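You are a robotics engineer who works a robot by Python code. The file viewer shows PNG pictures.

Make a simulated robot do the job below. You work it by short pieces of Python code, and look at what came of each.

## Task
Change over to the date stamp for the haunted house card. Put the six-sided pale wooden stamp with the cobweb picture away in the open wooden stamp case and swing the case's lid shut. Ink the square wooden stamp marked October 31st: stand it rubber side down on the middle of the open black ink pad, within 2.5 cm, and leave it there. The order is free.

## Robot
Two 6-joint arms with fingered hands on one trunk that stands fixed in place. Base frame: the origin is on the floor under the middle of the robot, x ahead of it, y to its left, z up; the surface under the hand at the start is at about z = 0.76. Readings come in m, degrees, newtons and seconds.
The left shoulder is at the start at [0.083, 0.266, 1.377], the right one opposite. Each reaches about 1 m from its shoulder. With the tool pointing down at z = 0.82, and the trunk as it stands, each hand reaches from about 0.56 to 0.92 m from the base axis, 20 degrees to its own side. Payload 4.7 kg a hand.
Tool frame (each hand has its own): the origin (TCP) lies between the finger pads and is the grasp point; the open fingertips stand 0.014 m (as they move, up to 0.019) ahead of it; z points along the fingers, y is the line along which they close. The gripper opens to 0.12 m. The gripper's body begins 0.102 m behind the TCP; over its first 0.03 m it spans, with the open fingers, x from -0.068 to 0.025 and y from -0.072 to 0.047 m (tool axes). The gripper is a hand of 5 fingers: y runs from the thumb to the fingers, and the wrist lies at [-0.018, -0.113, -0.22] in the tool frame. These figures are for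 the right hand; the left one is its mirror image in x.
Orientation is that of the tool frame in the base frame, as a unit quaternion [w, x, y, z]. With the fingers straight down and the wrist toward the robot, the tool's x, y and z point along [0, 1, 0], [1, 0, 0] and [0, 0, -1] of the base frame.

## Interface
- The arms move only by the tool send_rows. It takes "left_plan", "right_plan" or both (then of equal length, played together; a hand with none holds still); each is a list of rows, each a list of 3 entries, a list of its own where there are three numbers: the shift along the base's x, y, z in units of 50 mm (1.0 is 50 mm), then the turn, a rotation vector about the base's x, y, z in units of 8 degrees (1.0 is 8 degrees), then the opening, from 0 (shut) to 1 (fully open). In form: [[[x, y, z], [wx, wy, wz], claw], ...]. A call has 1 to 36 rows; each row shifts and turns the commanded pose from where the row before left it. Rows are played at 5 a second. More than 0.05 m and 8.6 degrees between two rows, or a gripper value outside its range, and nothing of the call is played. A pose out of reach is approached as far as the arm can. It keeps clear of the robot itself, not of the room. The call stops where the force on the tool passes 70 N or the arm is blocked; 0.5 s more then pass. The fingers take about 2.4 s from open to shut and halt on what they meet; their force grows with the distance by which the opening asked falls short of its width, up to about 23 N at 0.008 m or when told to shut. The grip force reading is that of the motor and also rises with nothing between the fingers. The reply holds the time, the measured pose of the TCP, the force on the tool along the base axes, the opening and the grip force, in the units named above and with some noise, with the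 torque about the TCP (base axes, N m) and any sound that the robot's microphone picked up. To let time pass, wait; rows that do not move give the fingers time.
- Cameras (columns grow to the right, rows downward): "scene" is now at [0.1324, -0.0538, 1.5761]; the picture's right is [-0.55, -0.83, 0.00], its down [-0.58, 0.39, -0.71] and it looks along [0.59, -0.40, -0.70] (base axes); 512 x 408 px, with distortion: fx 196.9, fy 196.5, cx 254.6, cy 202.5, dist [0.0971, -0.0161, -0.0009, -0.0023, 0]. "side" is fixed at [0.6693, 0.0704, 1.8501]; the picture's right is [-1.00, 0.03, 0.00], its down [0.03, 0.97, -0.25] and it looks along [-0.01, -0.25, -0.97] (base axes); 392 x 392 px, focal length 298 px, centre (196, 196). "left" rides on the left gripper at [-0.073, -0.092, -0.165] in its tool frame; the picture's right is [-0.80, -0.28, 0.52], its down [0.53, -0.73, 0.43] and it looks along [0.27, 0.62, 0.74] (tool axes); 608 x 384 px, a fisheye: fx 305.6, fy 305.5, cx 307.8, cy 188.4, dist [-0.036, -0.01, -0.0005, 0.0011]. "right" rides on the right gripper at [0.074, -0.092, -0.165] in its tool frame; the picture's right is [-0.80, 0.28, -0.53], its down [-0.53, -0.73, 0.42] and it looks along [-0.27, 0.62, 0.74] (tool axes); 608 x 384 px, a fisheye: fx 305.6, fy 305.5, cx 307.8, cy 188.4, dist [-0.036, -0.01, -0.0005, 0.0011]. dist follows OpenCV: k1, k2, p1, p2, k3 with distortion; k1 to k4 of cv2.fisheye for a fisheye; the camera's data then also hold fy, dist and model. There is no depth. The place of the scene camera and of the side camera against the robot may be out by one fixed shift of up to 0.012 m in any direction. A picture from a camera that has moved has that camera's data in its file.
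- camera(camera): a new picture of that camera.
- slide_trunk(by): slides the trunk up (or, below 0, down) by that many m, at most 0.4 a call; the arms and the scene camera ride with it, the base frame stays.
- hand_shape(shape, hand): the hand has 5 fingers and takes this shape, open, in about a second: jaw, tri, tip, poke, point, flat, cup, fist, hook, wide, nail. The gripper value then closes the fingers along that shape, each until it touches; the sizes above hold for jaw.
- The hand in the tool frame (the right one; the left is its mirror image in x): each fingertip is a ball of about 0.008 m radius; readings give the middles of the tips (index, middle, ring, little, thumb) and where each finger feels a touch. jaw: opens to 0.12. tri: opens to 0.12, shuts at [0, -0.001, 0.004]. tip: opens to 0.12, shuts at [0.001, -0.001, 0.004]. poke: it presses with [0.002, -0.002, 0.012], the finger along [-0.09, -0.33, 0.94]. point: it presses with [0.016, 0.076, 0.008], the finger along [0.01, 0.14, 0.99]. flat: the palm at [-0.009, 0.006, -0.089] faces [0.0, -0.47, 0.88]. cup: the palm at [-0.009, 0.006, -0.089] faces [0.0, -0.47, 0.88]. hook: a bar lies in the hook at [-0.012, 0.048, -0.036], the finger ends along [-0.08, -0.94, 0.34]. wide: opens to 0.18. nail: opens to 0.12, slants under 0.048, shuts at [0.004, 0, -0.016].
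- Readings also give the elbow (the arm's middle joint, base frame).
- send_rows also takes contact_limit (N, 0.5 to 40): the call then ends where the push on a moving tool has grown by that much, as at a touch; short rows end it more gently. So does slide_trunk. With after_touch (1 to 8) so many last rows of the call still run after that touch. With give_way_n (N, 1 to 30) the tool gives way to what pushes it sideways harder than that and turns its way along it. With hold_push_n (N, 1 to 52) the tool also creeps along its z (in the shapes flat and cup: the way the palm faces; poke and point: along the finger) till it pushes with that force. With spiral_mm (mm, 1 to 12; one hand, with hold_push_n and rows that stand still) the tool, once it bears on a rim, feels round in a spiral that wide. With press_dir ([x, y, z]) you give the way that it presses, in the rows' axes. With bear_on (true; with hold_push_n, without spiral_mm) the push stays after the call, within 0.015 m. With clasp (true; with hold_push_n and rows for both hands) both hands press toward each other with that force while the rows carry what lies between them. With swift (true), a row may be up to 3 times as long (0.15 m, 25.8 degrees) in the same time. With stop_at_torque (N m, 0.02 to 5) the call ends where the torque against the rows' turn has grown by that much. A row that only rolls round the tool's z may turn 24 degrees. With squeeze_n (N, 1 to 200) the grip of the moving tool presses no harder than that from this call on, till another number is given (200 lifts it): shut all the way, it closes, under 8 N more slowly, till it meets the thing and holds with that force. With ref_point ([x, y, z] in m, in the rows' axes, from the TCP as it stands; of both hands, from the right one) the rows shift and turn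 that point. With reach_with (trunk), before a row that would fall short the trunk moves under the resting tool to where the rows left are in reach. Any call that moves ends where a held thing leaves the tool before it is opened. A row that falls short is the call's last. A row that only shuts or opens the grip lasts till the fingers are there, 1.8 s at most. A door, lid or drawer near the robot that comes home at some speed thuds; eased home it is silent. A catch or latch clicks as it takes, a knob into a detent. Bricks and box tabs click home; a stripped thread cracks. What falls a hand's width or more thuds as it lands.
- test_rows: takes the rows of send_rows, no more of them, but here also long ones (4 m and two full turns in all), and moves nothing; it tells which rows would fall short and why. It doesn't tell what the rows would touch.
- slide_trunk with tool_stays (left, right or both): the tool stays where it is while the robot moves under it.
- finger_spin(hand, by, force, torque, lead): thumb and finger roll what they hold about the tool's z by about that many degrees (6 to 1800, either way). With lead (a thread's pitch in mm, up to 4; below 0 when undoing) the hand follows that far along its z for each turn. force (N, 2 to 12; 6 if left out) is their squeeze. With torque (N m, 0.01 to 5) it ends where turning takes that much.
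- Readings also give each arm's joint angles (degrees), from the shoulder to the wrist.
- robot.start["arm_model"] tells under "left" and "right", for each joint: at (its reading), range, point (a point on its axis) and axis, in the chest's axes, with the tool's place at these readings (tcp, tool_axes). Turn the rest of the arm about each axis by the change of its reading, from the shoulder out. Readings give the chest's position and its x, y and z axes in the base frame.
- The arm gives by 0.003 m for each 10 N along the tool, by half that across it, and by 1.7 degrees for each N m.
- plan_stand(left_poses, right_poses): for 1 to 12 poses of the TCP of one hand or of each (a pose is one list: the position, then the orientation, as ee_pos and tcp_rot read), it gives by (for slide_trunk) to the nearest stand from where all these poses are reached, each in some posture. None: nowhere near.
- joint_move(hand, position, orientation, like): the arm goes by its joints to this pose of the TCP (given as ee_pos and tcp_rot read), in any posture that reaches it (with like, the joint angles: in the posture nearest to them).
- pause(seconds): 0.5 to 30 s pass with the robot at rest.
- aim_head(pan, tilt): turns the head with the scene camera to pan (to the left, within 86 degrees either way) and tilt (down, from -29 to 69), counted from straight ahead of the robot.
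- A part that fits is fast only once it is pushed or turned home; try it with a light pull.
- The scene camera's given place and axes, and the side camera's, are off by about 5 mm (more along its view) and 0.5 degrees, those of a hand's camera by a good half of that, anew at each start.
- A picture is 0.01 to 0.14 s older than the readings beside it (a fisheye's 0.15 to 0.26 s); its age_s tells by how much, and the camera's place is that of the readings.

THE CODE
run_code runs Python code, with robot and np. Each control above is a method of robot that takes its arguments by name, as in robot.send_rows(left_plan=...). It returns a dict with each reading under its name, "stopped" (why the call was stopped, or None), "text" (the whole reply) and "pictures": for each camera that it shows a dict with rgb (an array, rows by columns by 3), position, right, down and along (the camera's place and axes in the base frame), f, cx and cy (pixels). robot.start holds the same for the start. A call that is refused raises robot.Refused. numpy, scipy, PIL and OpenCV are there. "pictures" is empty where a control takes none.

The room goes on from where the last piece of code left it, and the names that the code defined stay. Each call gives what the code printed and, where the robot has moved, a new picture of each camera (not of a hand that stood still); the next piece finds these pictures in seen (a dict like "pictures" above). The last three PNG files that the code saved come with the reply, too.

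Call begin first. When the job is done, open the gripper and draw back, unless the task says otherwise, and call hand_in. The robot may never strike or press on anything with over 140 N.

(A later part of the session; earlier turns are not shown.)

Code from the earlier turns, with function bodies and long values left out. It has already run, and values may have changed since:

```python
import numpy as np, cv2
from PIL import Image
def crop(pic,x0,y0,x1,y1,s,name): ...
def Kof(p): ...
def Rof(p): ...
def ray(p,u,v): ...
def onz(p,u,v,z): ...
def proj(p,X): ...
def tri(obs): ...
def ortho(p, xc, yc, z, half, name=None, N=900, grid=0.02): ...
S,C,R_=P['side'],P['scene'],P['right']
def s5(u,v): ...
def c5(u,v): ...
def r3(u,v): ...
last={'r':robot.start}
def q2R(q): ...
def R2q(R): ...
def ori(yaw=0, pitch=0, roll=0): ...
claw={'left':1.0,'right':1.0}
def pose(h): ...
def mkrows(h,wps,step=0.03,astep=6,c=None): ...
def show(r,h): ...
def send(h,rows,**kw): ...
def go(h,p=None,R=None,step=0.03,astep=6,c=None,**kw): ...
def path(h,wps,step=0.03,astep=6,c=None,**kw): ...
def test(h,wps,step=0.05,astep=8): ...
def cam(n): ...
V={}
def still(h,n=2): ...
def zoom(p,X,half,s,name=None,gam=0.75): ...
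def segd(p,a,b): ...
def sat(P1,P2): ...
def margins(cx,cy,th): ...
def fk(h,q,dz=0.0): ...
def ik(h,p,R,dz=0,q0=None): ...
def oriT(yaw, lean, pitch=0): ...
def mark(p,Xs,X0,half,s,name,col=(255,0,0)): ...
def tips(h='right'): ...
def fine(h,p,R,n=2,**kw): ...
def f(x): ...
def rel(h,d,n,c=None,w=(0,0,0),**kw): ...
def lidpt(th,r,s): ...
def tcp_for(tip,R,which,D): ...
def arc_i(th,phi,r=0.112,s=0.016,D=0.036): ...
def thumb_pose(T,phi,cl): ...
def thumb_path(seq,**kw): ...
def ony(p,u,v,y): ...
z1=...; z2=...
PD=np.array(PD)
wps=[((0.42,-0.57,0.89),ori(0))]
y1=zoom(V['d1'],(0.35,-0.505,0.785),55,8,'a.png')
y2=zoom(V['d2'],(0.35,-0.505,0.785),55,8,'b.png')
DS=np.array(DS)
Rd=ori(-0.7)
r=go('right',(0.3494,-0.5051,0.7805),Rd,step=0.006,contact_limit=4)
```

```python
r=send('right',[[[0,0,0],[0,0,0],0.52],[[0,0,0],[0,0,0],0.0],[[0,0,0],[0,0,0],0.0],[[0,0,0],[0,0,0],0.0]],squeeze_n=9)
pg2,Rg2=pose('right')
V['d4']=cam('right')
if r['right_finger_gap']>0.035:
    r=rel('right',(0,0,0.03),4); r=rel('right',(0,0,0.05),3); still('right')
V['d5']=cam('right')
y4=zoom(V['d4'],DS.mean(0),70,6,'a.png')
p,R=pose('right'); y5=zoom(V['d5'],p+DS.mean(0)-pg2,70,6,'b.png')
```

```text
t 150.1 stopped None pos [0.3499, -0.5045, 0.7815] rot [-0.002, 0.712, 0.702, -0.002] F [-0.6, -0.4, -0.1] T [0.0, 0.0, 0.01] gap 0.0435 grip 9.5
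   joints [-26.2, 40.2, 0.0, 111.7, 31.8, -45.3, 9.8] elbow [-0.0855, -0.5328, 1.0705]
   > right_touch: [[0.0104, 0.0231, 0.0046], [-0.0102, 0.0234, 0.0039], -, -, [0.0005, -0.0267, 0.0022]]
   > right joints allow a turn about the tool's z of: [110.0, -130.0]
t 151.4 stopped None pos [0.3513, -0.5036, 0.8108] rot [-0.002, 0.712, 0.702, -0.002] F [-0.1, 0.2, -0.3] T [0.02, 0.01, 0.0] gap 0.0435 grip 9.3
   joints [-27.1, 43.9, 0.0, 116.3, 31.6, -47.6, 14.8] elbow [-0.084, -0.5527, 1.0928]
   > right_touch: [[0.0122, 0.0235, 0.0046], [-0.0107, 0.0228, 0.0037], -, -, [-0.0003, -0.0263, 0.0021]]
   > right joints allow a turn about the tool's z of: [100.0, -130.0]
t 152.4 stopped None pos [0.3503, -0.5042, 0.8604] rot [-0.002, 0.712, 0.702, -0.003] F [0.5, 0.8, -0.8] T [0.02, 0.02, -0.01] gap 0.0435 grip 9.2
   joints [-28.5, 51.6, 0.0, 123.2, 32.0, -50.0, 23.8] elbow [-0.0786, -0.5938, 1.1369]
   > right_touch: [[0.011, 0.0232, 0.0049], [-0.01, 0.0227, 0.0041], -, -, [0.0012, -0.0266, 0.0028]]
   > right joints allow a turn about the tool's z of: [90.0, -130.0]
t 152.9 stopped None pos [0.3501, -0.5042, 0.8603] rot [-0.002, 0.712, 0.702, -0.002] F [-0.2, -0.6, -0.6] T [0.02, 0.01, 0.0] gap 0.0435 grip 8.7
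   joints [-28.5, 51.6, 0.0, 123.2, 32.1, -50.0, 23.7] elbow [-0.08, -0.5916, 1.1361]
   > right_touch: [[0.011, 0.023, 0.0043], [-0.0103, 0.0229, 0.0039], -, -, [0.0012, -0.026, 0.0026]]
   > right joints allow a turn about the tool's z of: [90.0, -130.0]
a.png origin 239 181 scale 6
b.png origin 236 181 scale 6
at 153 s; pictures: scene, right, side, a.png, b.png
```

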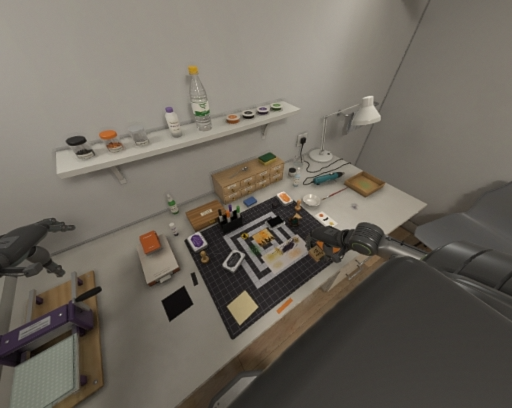

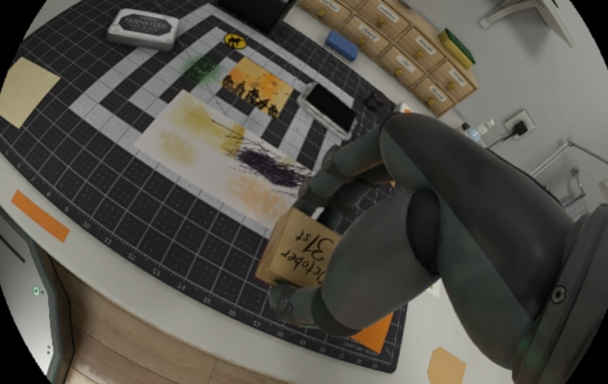

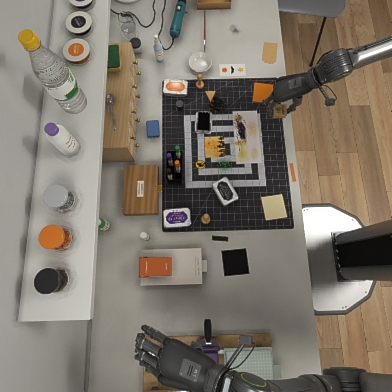

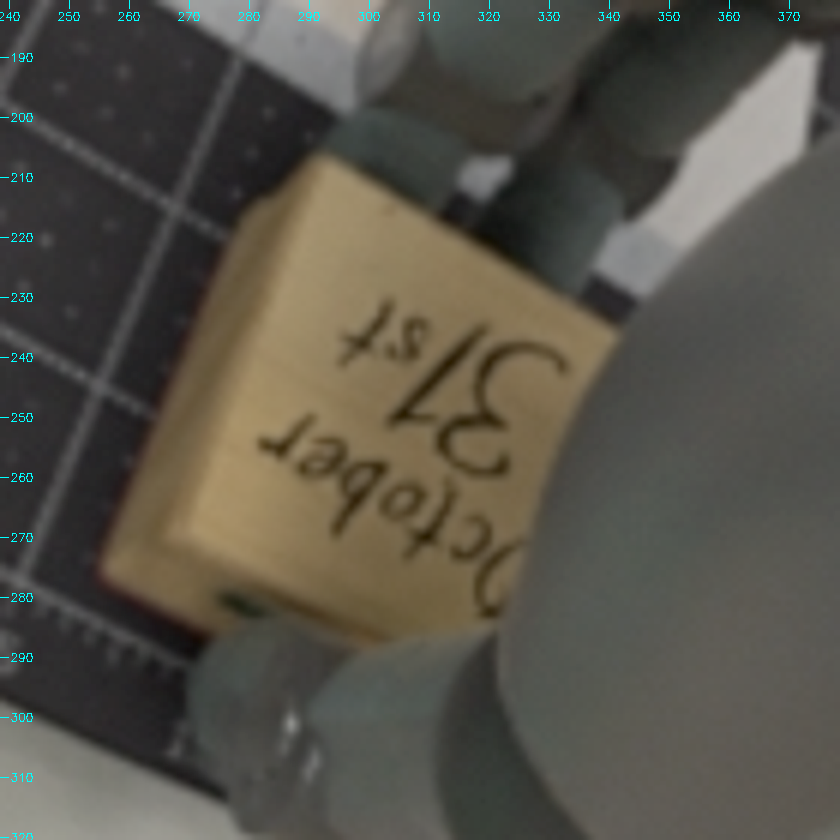

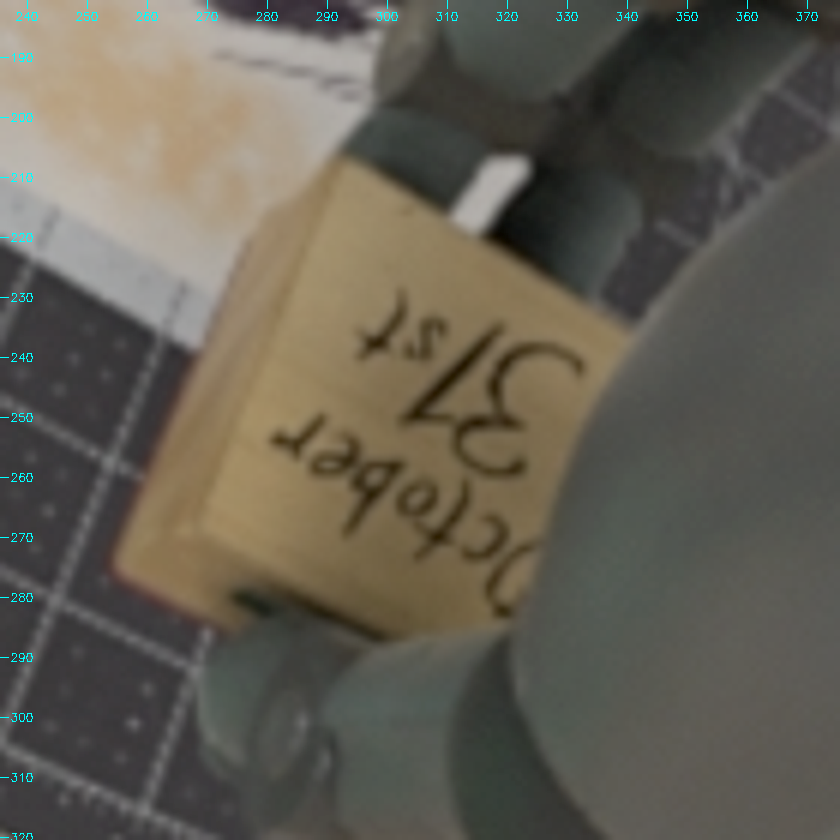

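```python
Re=ori(-4.3)
path('right',[((0.60,-0.5155,0.86),Re),((0.6237,-0.5155,0.83),Re)],step=0.025); still('right',3)
fine('right',np.array([0.6237,-0.5155,0.818]),Re,n=2)
V['e1']=cam('right'); p,R=pose('right')
a=ortho(V['e1'],0.622,-0.5165,0.781,0.06,None,grid=0.01,N=600); b=ortho(V['e1'],0.622,-0.5165,p[2]+0.0035,0.06,None,grid=0.01,N=600)
Image.fromarray(np.hstack([a,b])).save('a.png')
```

```text
t 156.1 stopped None pos [0.621, -0.5163, 0.8289] rot [0.002, 0.733, 0.681, 0.001] F [0.0, -0.2, 0.4] T [-0.02, -0.02, -0.01] gap 0.0435 grip 8.7
   joints [9.8, 35.6, 0.0, 87.3, 31.6, -59.9, 6.4] elbow [0.1755, -0.5126, 1.0383]
   > right_touch: [[0.0105, 0.0227, 0.0048], [-0.0102, 0.0226, 0.0041], -, -, [0.0012, -0.0265, 0.0037]]
   > right joints allow a turn about the tool's z of: [170.0, -110.0]
t 156.8 stopped None pos [0.621, -0.5163, 0.8288] rot [0.003, 0.733, 0.68, 0.002] F [0.0, 0.4, -0.2] T [-0.03, -0.02, -0.01] gap 0.0435 grip 8.6
   joints [9.8, 35.6, 0.0, 87.4, 31.5, -59.8, 6.4] elbow [0.1755, -0.5126, 1.0383]
   > right_touch: [[0.0102, 0.0231, 0.0048], [-0.0099, 0.0231, 0.0036], -, -, [0.0013, -0.0265, 0.0032]]
   > right joints allow a turn about the tool's z of: [170.0, -110.0]
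t 157.7 stopped None pos [0.6256, -0.5147, 0.8182] rot [-0.001, 0.733, 0.68, 0.0] F [0.8, -0.7, -0.6] T [-0.01, -0.03, 0.01] gap 0.0441 grip 8.8
   joints [10.5, 34.9, 0.0, 84.9, 31.7, -58.9, 5.2] elbow [0.1793, -0.5082, 1.0345]
   > right_touch: [[0.011, 0.023, 0.0046], [-0.0107, 0.0225, 0.004], -, -, [0.0006, -0.0254, 0.0032]]
   > right joints allow a turn about the tool's z of: [160.0, -100.0]
t 158.4 stopped None pos [0.6247, -0.5157, 0.819] rot [-0.001, 0.733, 0.68, 0.0] F [0.0, 0.0, 0.7] T [-0.05, 0.01, -0.02] gap 0.0442 grip 9.0
   joints [10.3, 34.9, 0.0, 85.0, 31.7, -58.8, 5.2] elbow [0.1777, -0.5065, 1.0345]
   > right_touch: [[0.0109, 0.0239, 0.0037], [-0.0103, 0.0234, 0.0052], -, -, [0.0007, -0.0259, 0.0027]]
   > right joints allow a turn about the tool's z of: [160.0, -100.0]
at 158 s; pictures: scene, right, side, a.png
```

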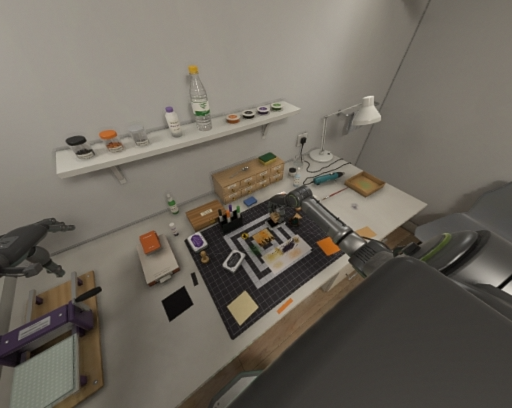

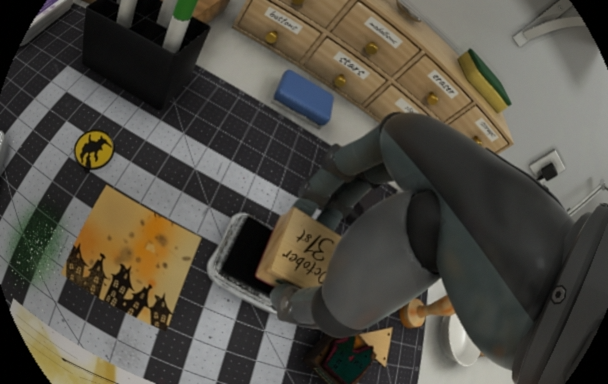

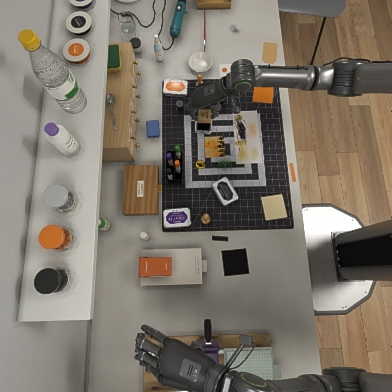

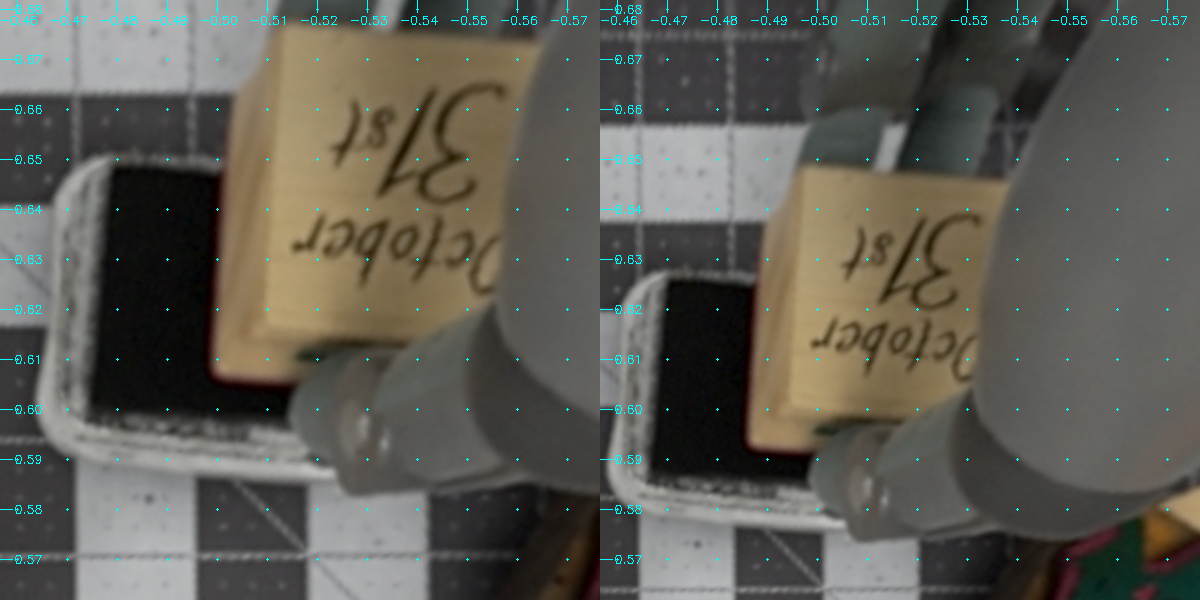

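```python
r=rel('right',(-0.0015,0.003,-0.008),2,contact_limit=3)
r=rel('right',(0,0,-0.018),12,contact_limit=3)
still('right',3); print(last['r'].get('right_mean force'))
V['e2']=cam('right'); p,R=pose('right')
a=ortho(V['e2'],0.622,-0.5165,0.781,0.06,None,grid=0.01,N=600); b=ortho(V['e2'],0.622,-0.5165,p[2]+0.0035,0.06,None,grid=0.01,N=600)
Image.fromarray(np.hstack([a,b])).save('a.png')
```

```text
t 159.3 stopped None pos [0.6214, -0.5136, 0.8114] rot [-0.001, 0.733, 0.68, -0.001] F [-0.2, -0.4, 0.2] T [-0.03, 0.0, 0.01] gap 0.0442 grip 9.0
   joints [10.1, 34.3, 0.0, 84.5, 31.2, -58.1, 4.9] elbow [0.1783, -0.5031, 1.0327]
   > right_touch: [[0.0108, 0.0234, 0.0042], [-0.0103, 0.0224, 0.0051], -, -, [0.0, -0.0253, 0.003]]
   > right joints allow a turn about the tool's z of: [160.0, -100.0]
t 162.2 stopped stopped in row 12 (right hand): the force on the tool changed by as much as was asked; the commanded pose now lies on the row's line, as far along as the tool got pos [0.6224, -0.5118, 0.7975] rot [-0.001, 0.733, 0.68, -0.001] F [-0.5, -1.8, 1.9] T [0.0, 0.04, 0.0] gap 0.0449 grip 9.1
   joints [10.3, 33.2, 0.0, 82.2, 30.8, -56.3, 3.6] elbow [0.179, -0.4986, 1.0319]
   > right_touch: [[0.0115, 0.023, 0.0042], [-0.0101, 0.0228, 0.0042], -, -, [0.0006, -0.0258, 0.003]]
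   > right joints allow a turn about the tool's z of: [150.0, -90.0]
   > stopped in row 12 (right hand): the force on the tool changed by as much as was asked; the commanded pose now lies on the row's line, as far along as the tool got
t 162.9 stopped None pos [0.6223, -0.5119, 0.7975] rot [-0.001, 0.733, 0.68, -0.001] F [-0.2, 0.1, 1.0] T [-0.02, 0.04, -0.04] gap 0.0449 grip 9.7
   joints [10.3, 33.2, 0.0, 82.2, 30.8, -56.3, 3.6] elbow [0.1819, -0.4939, 1.0287]
   > right_touch: [[0.0113, 0.0231, 0.0038], [-0.0097, 0.0226, 0.0036], -, -, [0.0012, -0.0263, 0.0031]]
   > right joints allow a turn about the tool's z of: [150.0, -90.0]
[-0.25, 0.33, 1.61]
at 163 s; pictures: scene, right, side, a.png
```

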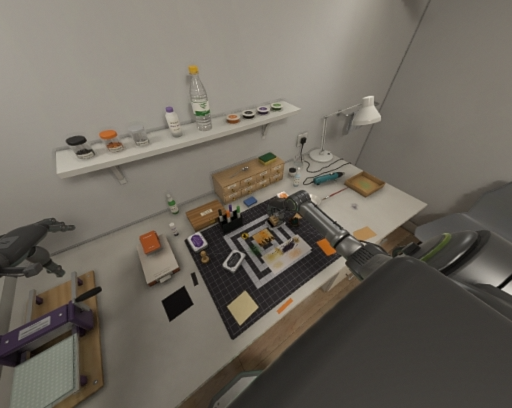

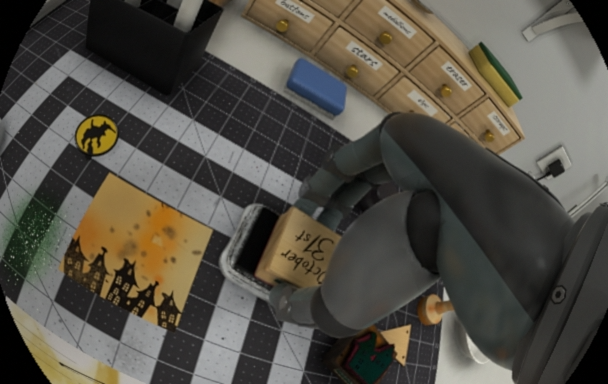

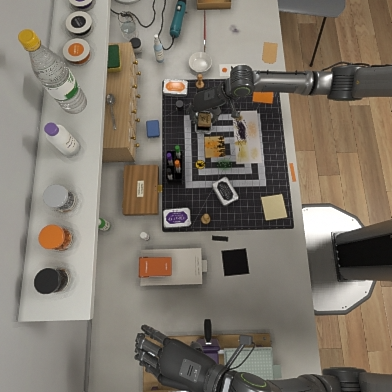

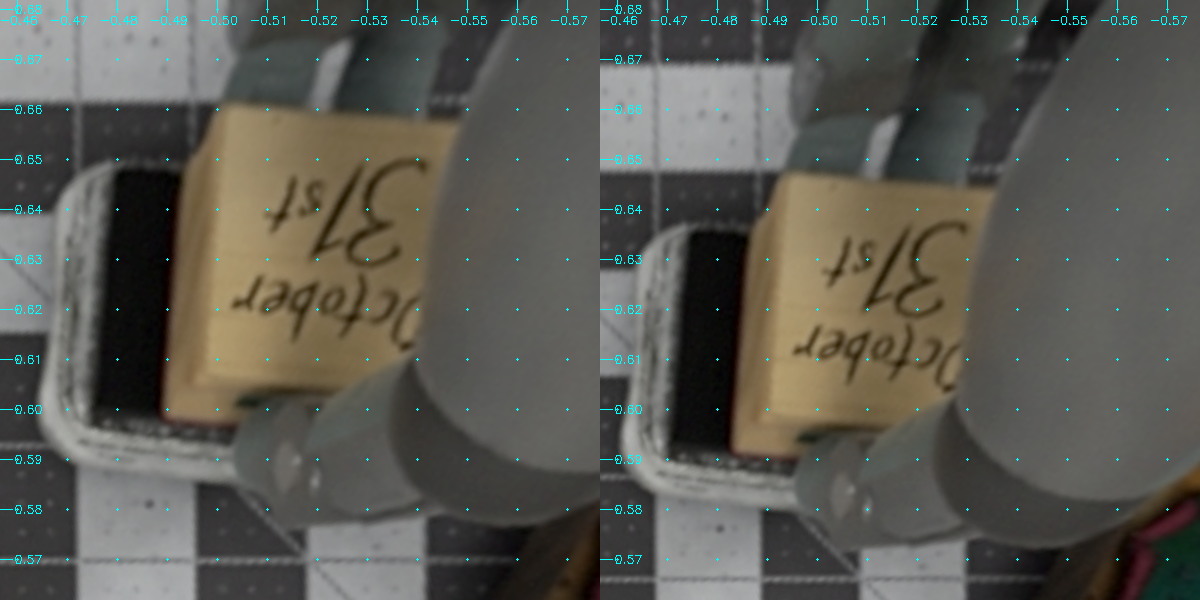

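```python
r=send('right',[[[0,0,0],[0,0,0],0.48]]*2+[[[0,0,0],[0,0,0],0.62]]*2)
r=rel('right',(0,0,0.03),5,contact_limit=4)
r=rel('right',(0,0,0.05),3)
claw['right']=1.0
go('right',(0.65,-0.57,0.90),ori(0),step=0.02); still('right',3)
V['f1']=cam('right')
a=ortho(V['f1'],0.622,-0.5165,0.778,0.06,None,grid=0.01,N=600); b=ortho(V['f1'],0.622,-0.5165,0.801,0.06,None,grid=0.01,N=600)
Image.fromarray(np.hstack([a,b])).save('a.png')
```

```text
t 165.1 stopped None pos [0.6225, -0.5133, 0.7975] rot [-0.001, 0.733, 0.68, 0.0] F [0.7, -0.6, -0.2] T [-0.04, 0.01, 0.01] gap 0.0737 grip 0.1
   joints [10.2, 33.2, 0.0, 82.2, 30.8, -56.1, 3.6] elbow [0.1781, -0.4982, 1.0277]
   > right joints allow a turn about the tool's z of: [150.0, -90.0]
t 166.8 stopped None pos [0.6224, -0.513, 0.8277] rot [-0.001, 0.733, 0.68, 0.0] F [1.0, 0.1, 0.1] T [-0.03, 0.02, 0.02] gap 0.0738 grip 0.0
   joints [10.1, 35.2, 0.0, 86.6, 31.5, -60.0, 6.1] elbow [0.1755, -0.5082, 1.0381]
   > right joints allow a turn about the tool's z of: [160.0, -100.0]
t 167.9 stopped None pos [0.6227, -0.5123, 0.8765] rot [0.0, 0.733, 0.68, 0.0] F [-1.0, 0.0, -0.7] T [0.01, 0.05, 0.01] gap 0.0738 grip 0.0
   joints [10.7, 38.6, 0.0, 93.0, 33.2, -65.9, 10.1] elbow [0.1789, -0.529, 1.0518]
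   > right joints allow a turn about the tool's z of: [100.0, -140.0]
t 169.2 stopped None pos [0.6486, -0.5711, 0.8982] rot [0.001, 0.706, 0.708, -0.002] F [0.7, 0.2, -0.3] T [0.0, 0.0, 0.01] gap 0.1141 grip 0.1
   joints [15.2, 44.9, 0.0, 82.9, 44.5, -62.3, -0.7] elbow [0.2048, -0.56, 1.0922]
   > right joints allow a turn about the tool's z of: [130.0, -80.0]
t 169.8 stopped None pos [0.6486, -0.5709, 0.8983] rot [0.003, 0.707, 0.707, -0.002] F [-0.5, -0.1, -0.4] T [0.0, 0.01, 0.03] gap 0.1141 grip 0.0
   joints [15.1, 44.8, 0.0, 83.0, 44.3, -62.3, -0.6] elbow [0.2056, -0.5621, 1.0901]
   > right joints allow a turn about the tool's z of: [130.0, -80.0]
at 170 s; pictures: scene, right, side, a.png
```

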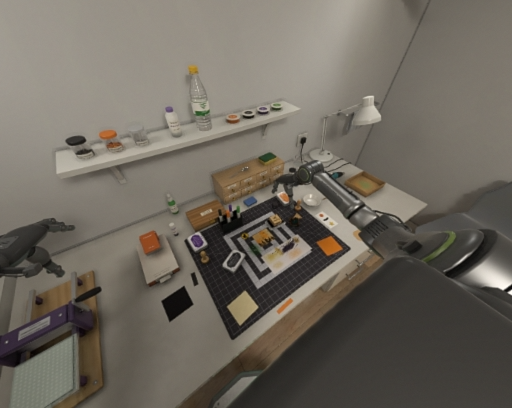

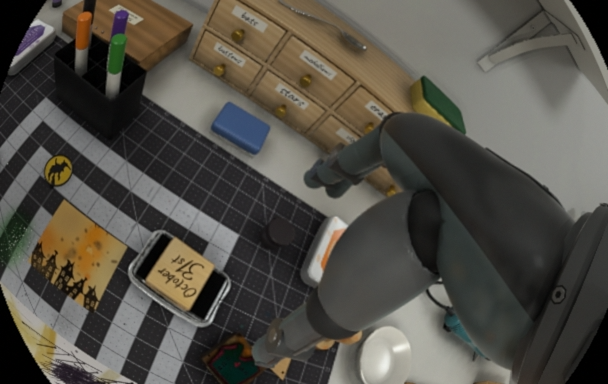

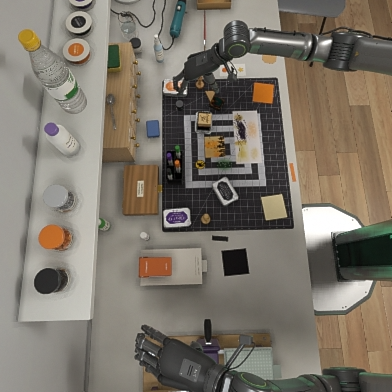

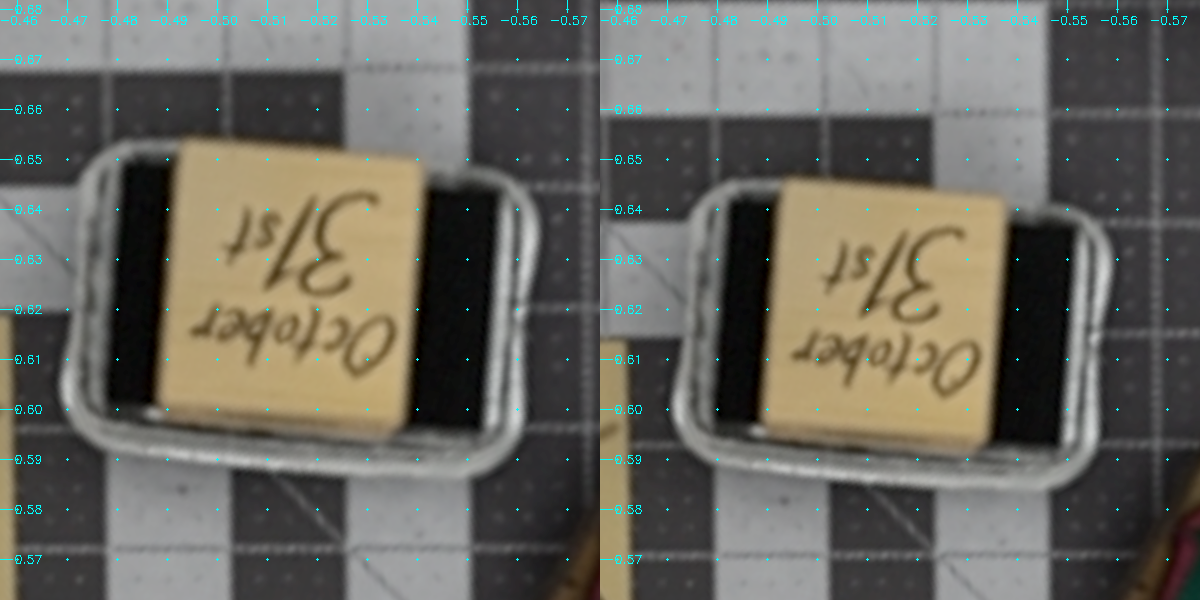

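```python
go('right',(0.42,-0.53,1.03),ori(0),step=0.03)
r=robot.hand_shape(shape='jaw',hand='right'); last['r']=r
r=robot.pause(seconds=2); show(r,'right')
Sn=cam('side'); 
a=Image.fromarray(S['rgb']).crop((90,50,310,290)).resize((770,840),Image.LANCZOS); b=Image.fromarray(Sn['rgb']).crop((90,50,310,290)).resize((770,840),Image.LANCZOS)
Image.fromarray(np.hstack([np.array(a),np.array(b)])).save('a.png')
d=np.abs(cv2.GaussianBlur(S['rgb'],(3,3),0).astype(int)-cv2.GaussianBlur(Sn['rgb'],(3,3),0).astype(int)).max(2)
Image.fromarray(np.clip(d*3,0,255).astype(np.uint8)).resize((784,784)).save('b.png')
Ln=cam('left'); zoom(Ln,(0.85,-0.2,0.81),70,6,'c.png')
```

```text
t 173.0 stopped None pos [0.4219, -0.5315, 1.0325] rot [0.0, 0.707, 0.707, 0.0] F [-0.2, 0.0, 1.1] T [-0.03, -0.01, 0.01] gap 0.1142 grip 0.0
   joints [-24.8, 88.5, 0.0, 129.1, 45.6, -43.5, 50.0] elbow [0.0318, -0.6963, 1.3605]
   > right joints allow a turn about the tool's z of: [60.0, -20.0]
t 175.9 stopped None pos [0.4217, -0.5313, 1.0325] rot [-0.001, 0.707, 0.707, 0.0] F [0.3, 0.6, 0.3] T [-0.04, 0.0, 0.01] gap 0.1146 grip 0.1
   joints [-24.8, 88.5, 0.0, 129.1, 45.6, -43.4, 50.0] elbow [0.0318, -0.6963, 1.3605]
c.png origin 462 41 scale 6
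at 176 s; pictures: scene, right, side, a.png, b.png, c.png
```

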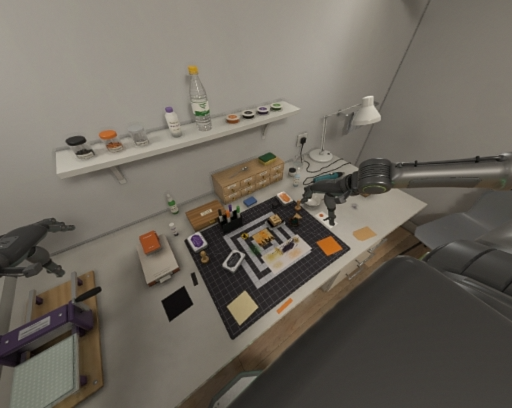

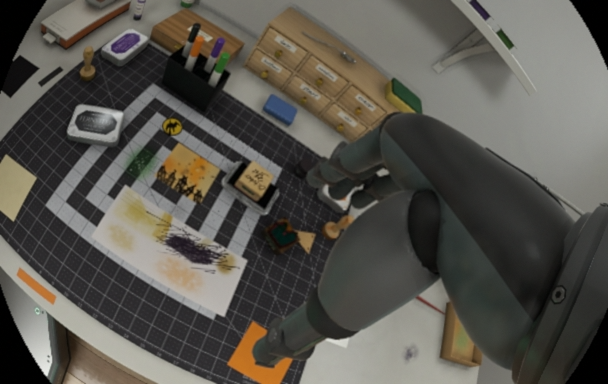

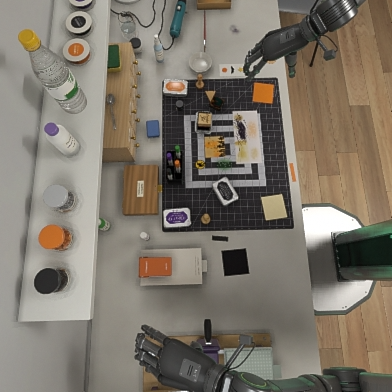

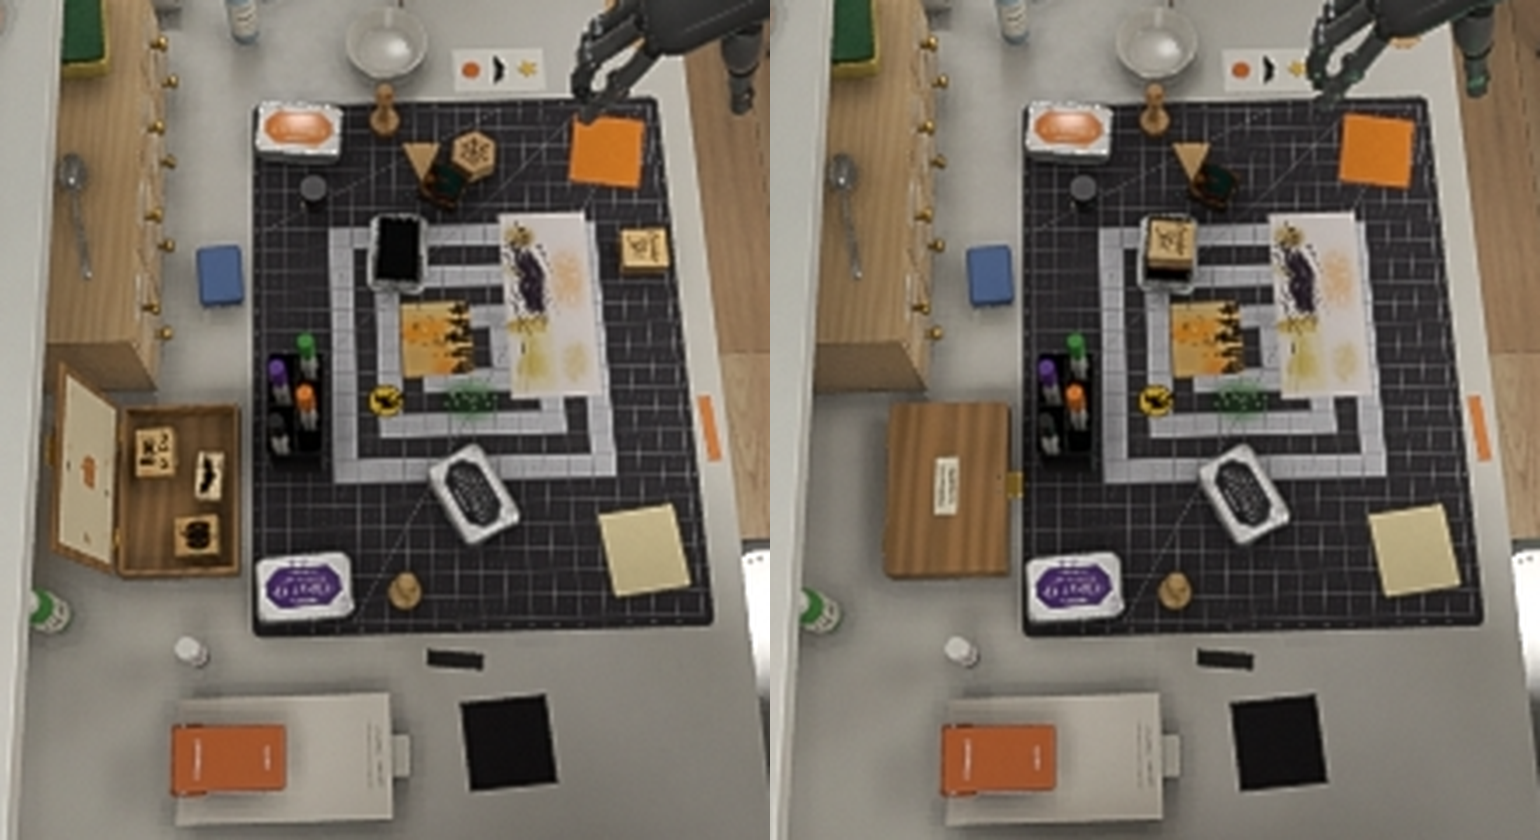

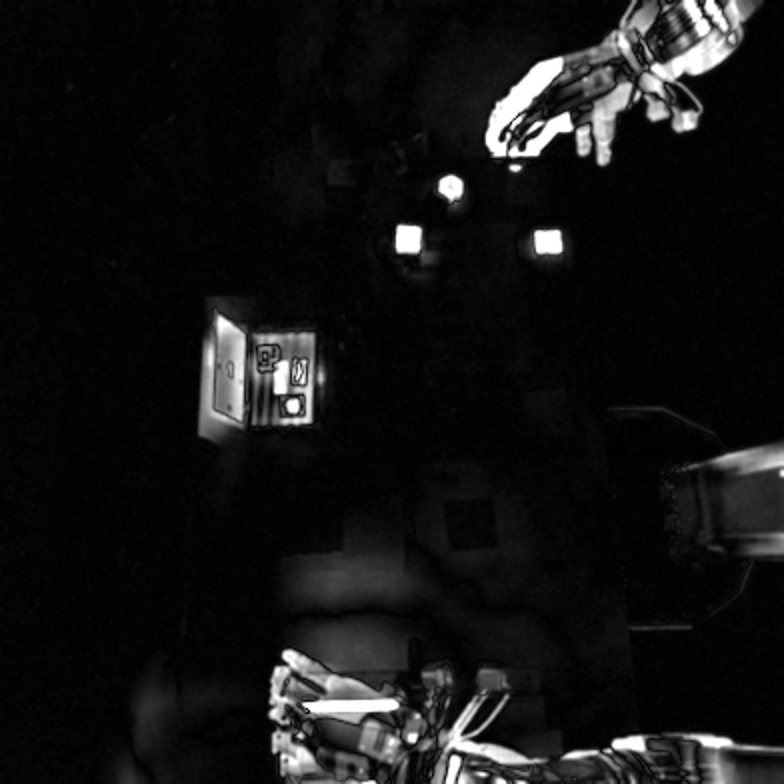

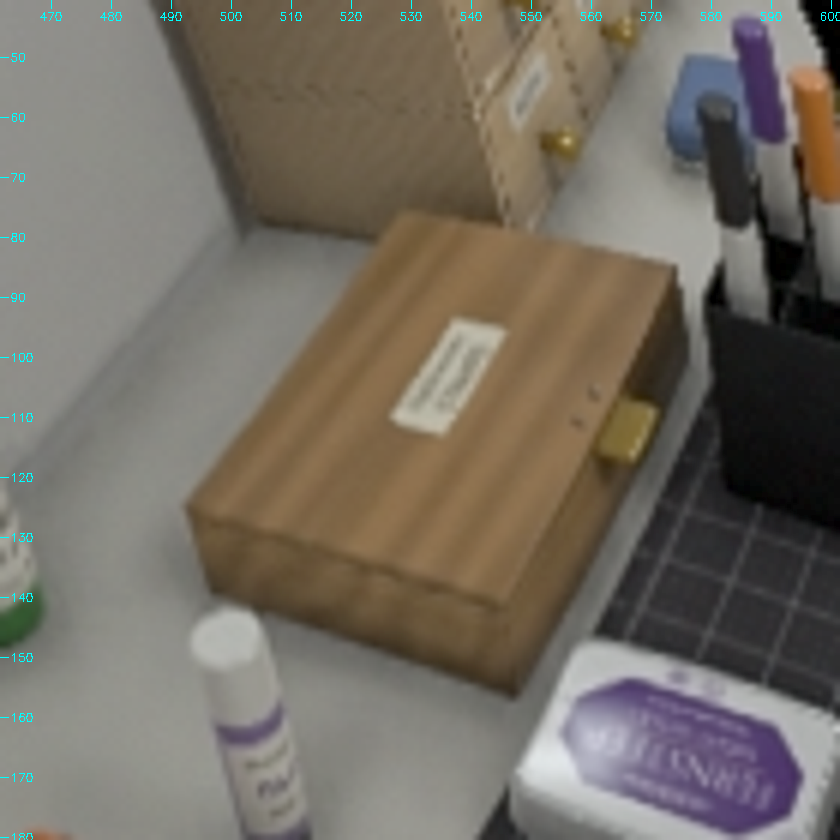

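Request:
hand_in()

```text
Handed in.
```

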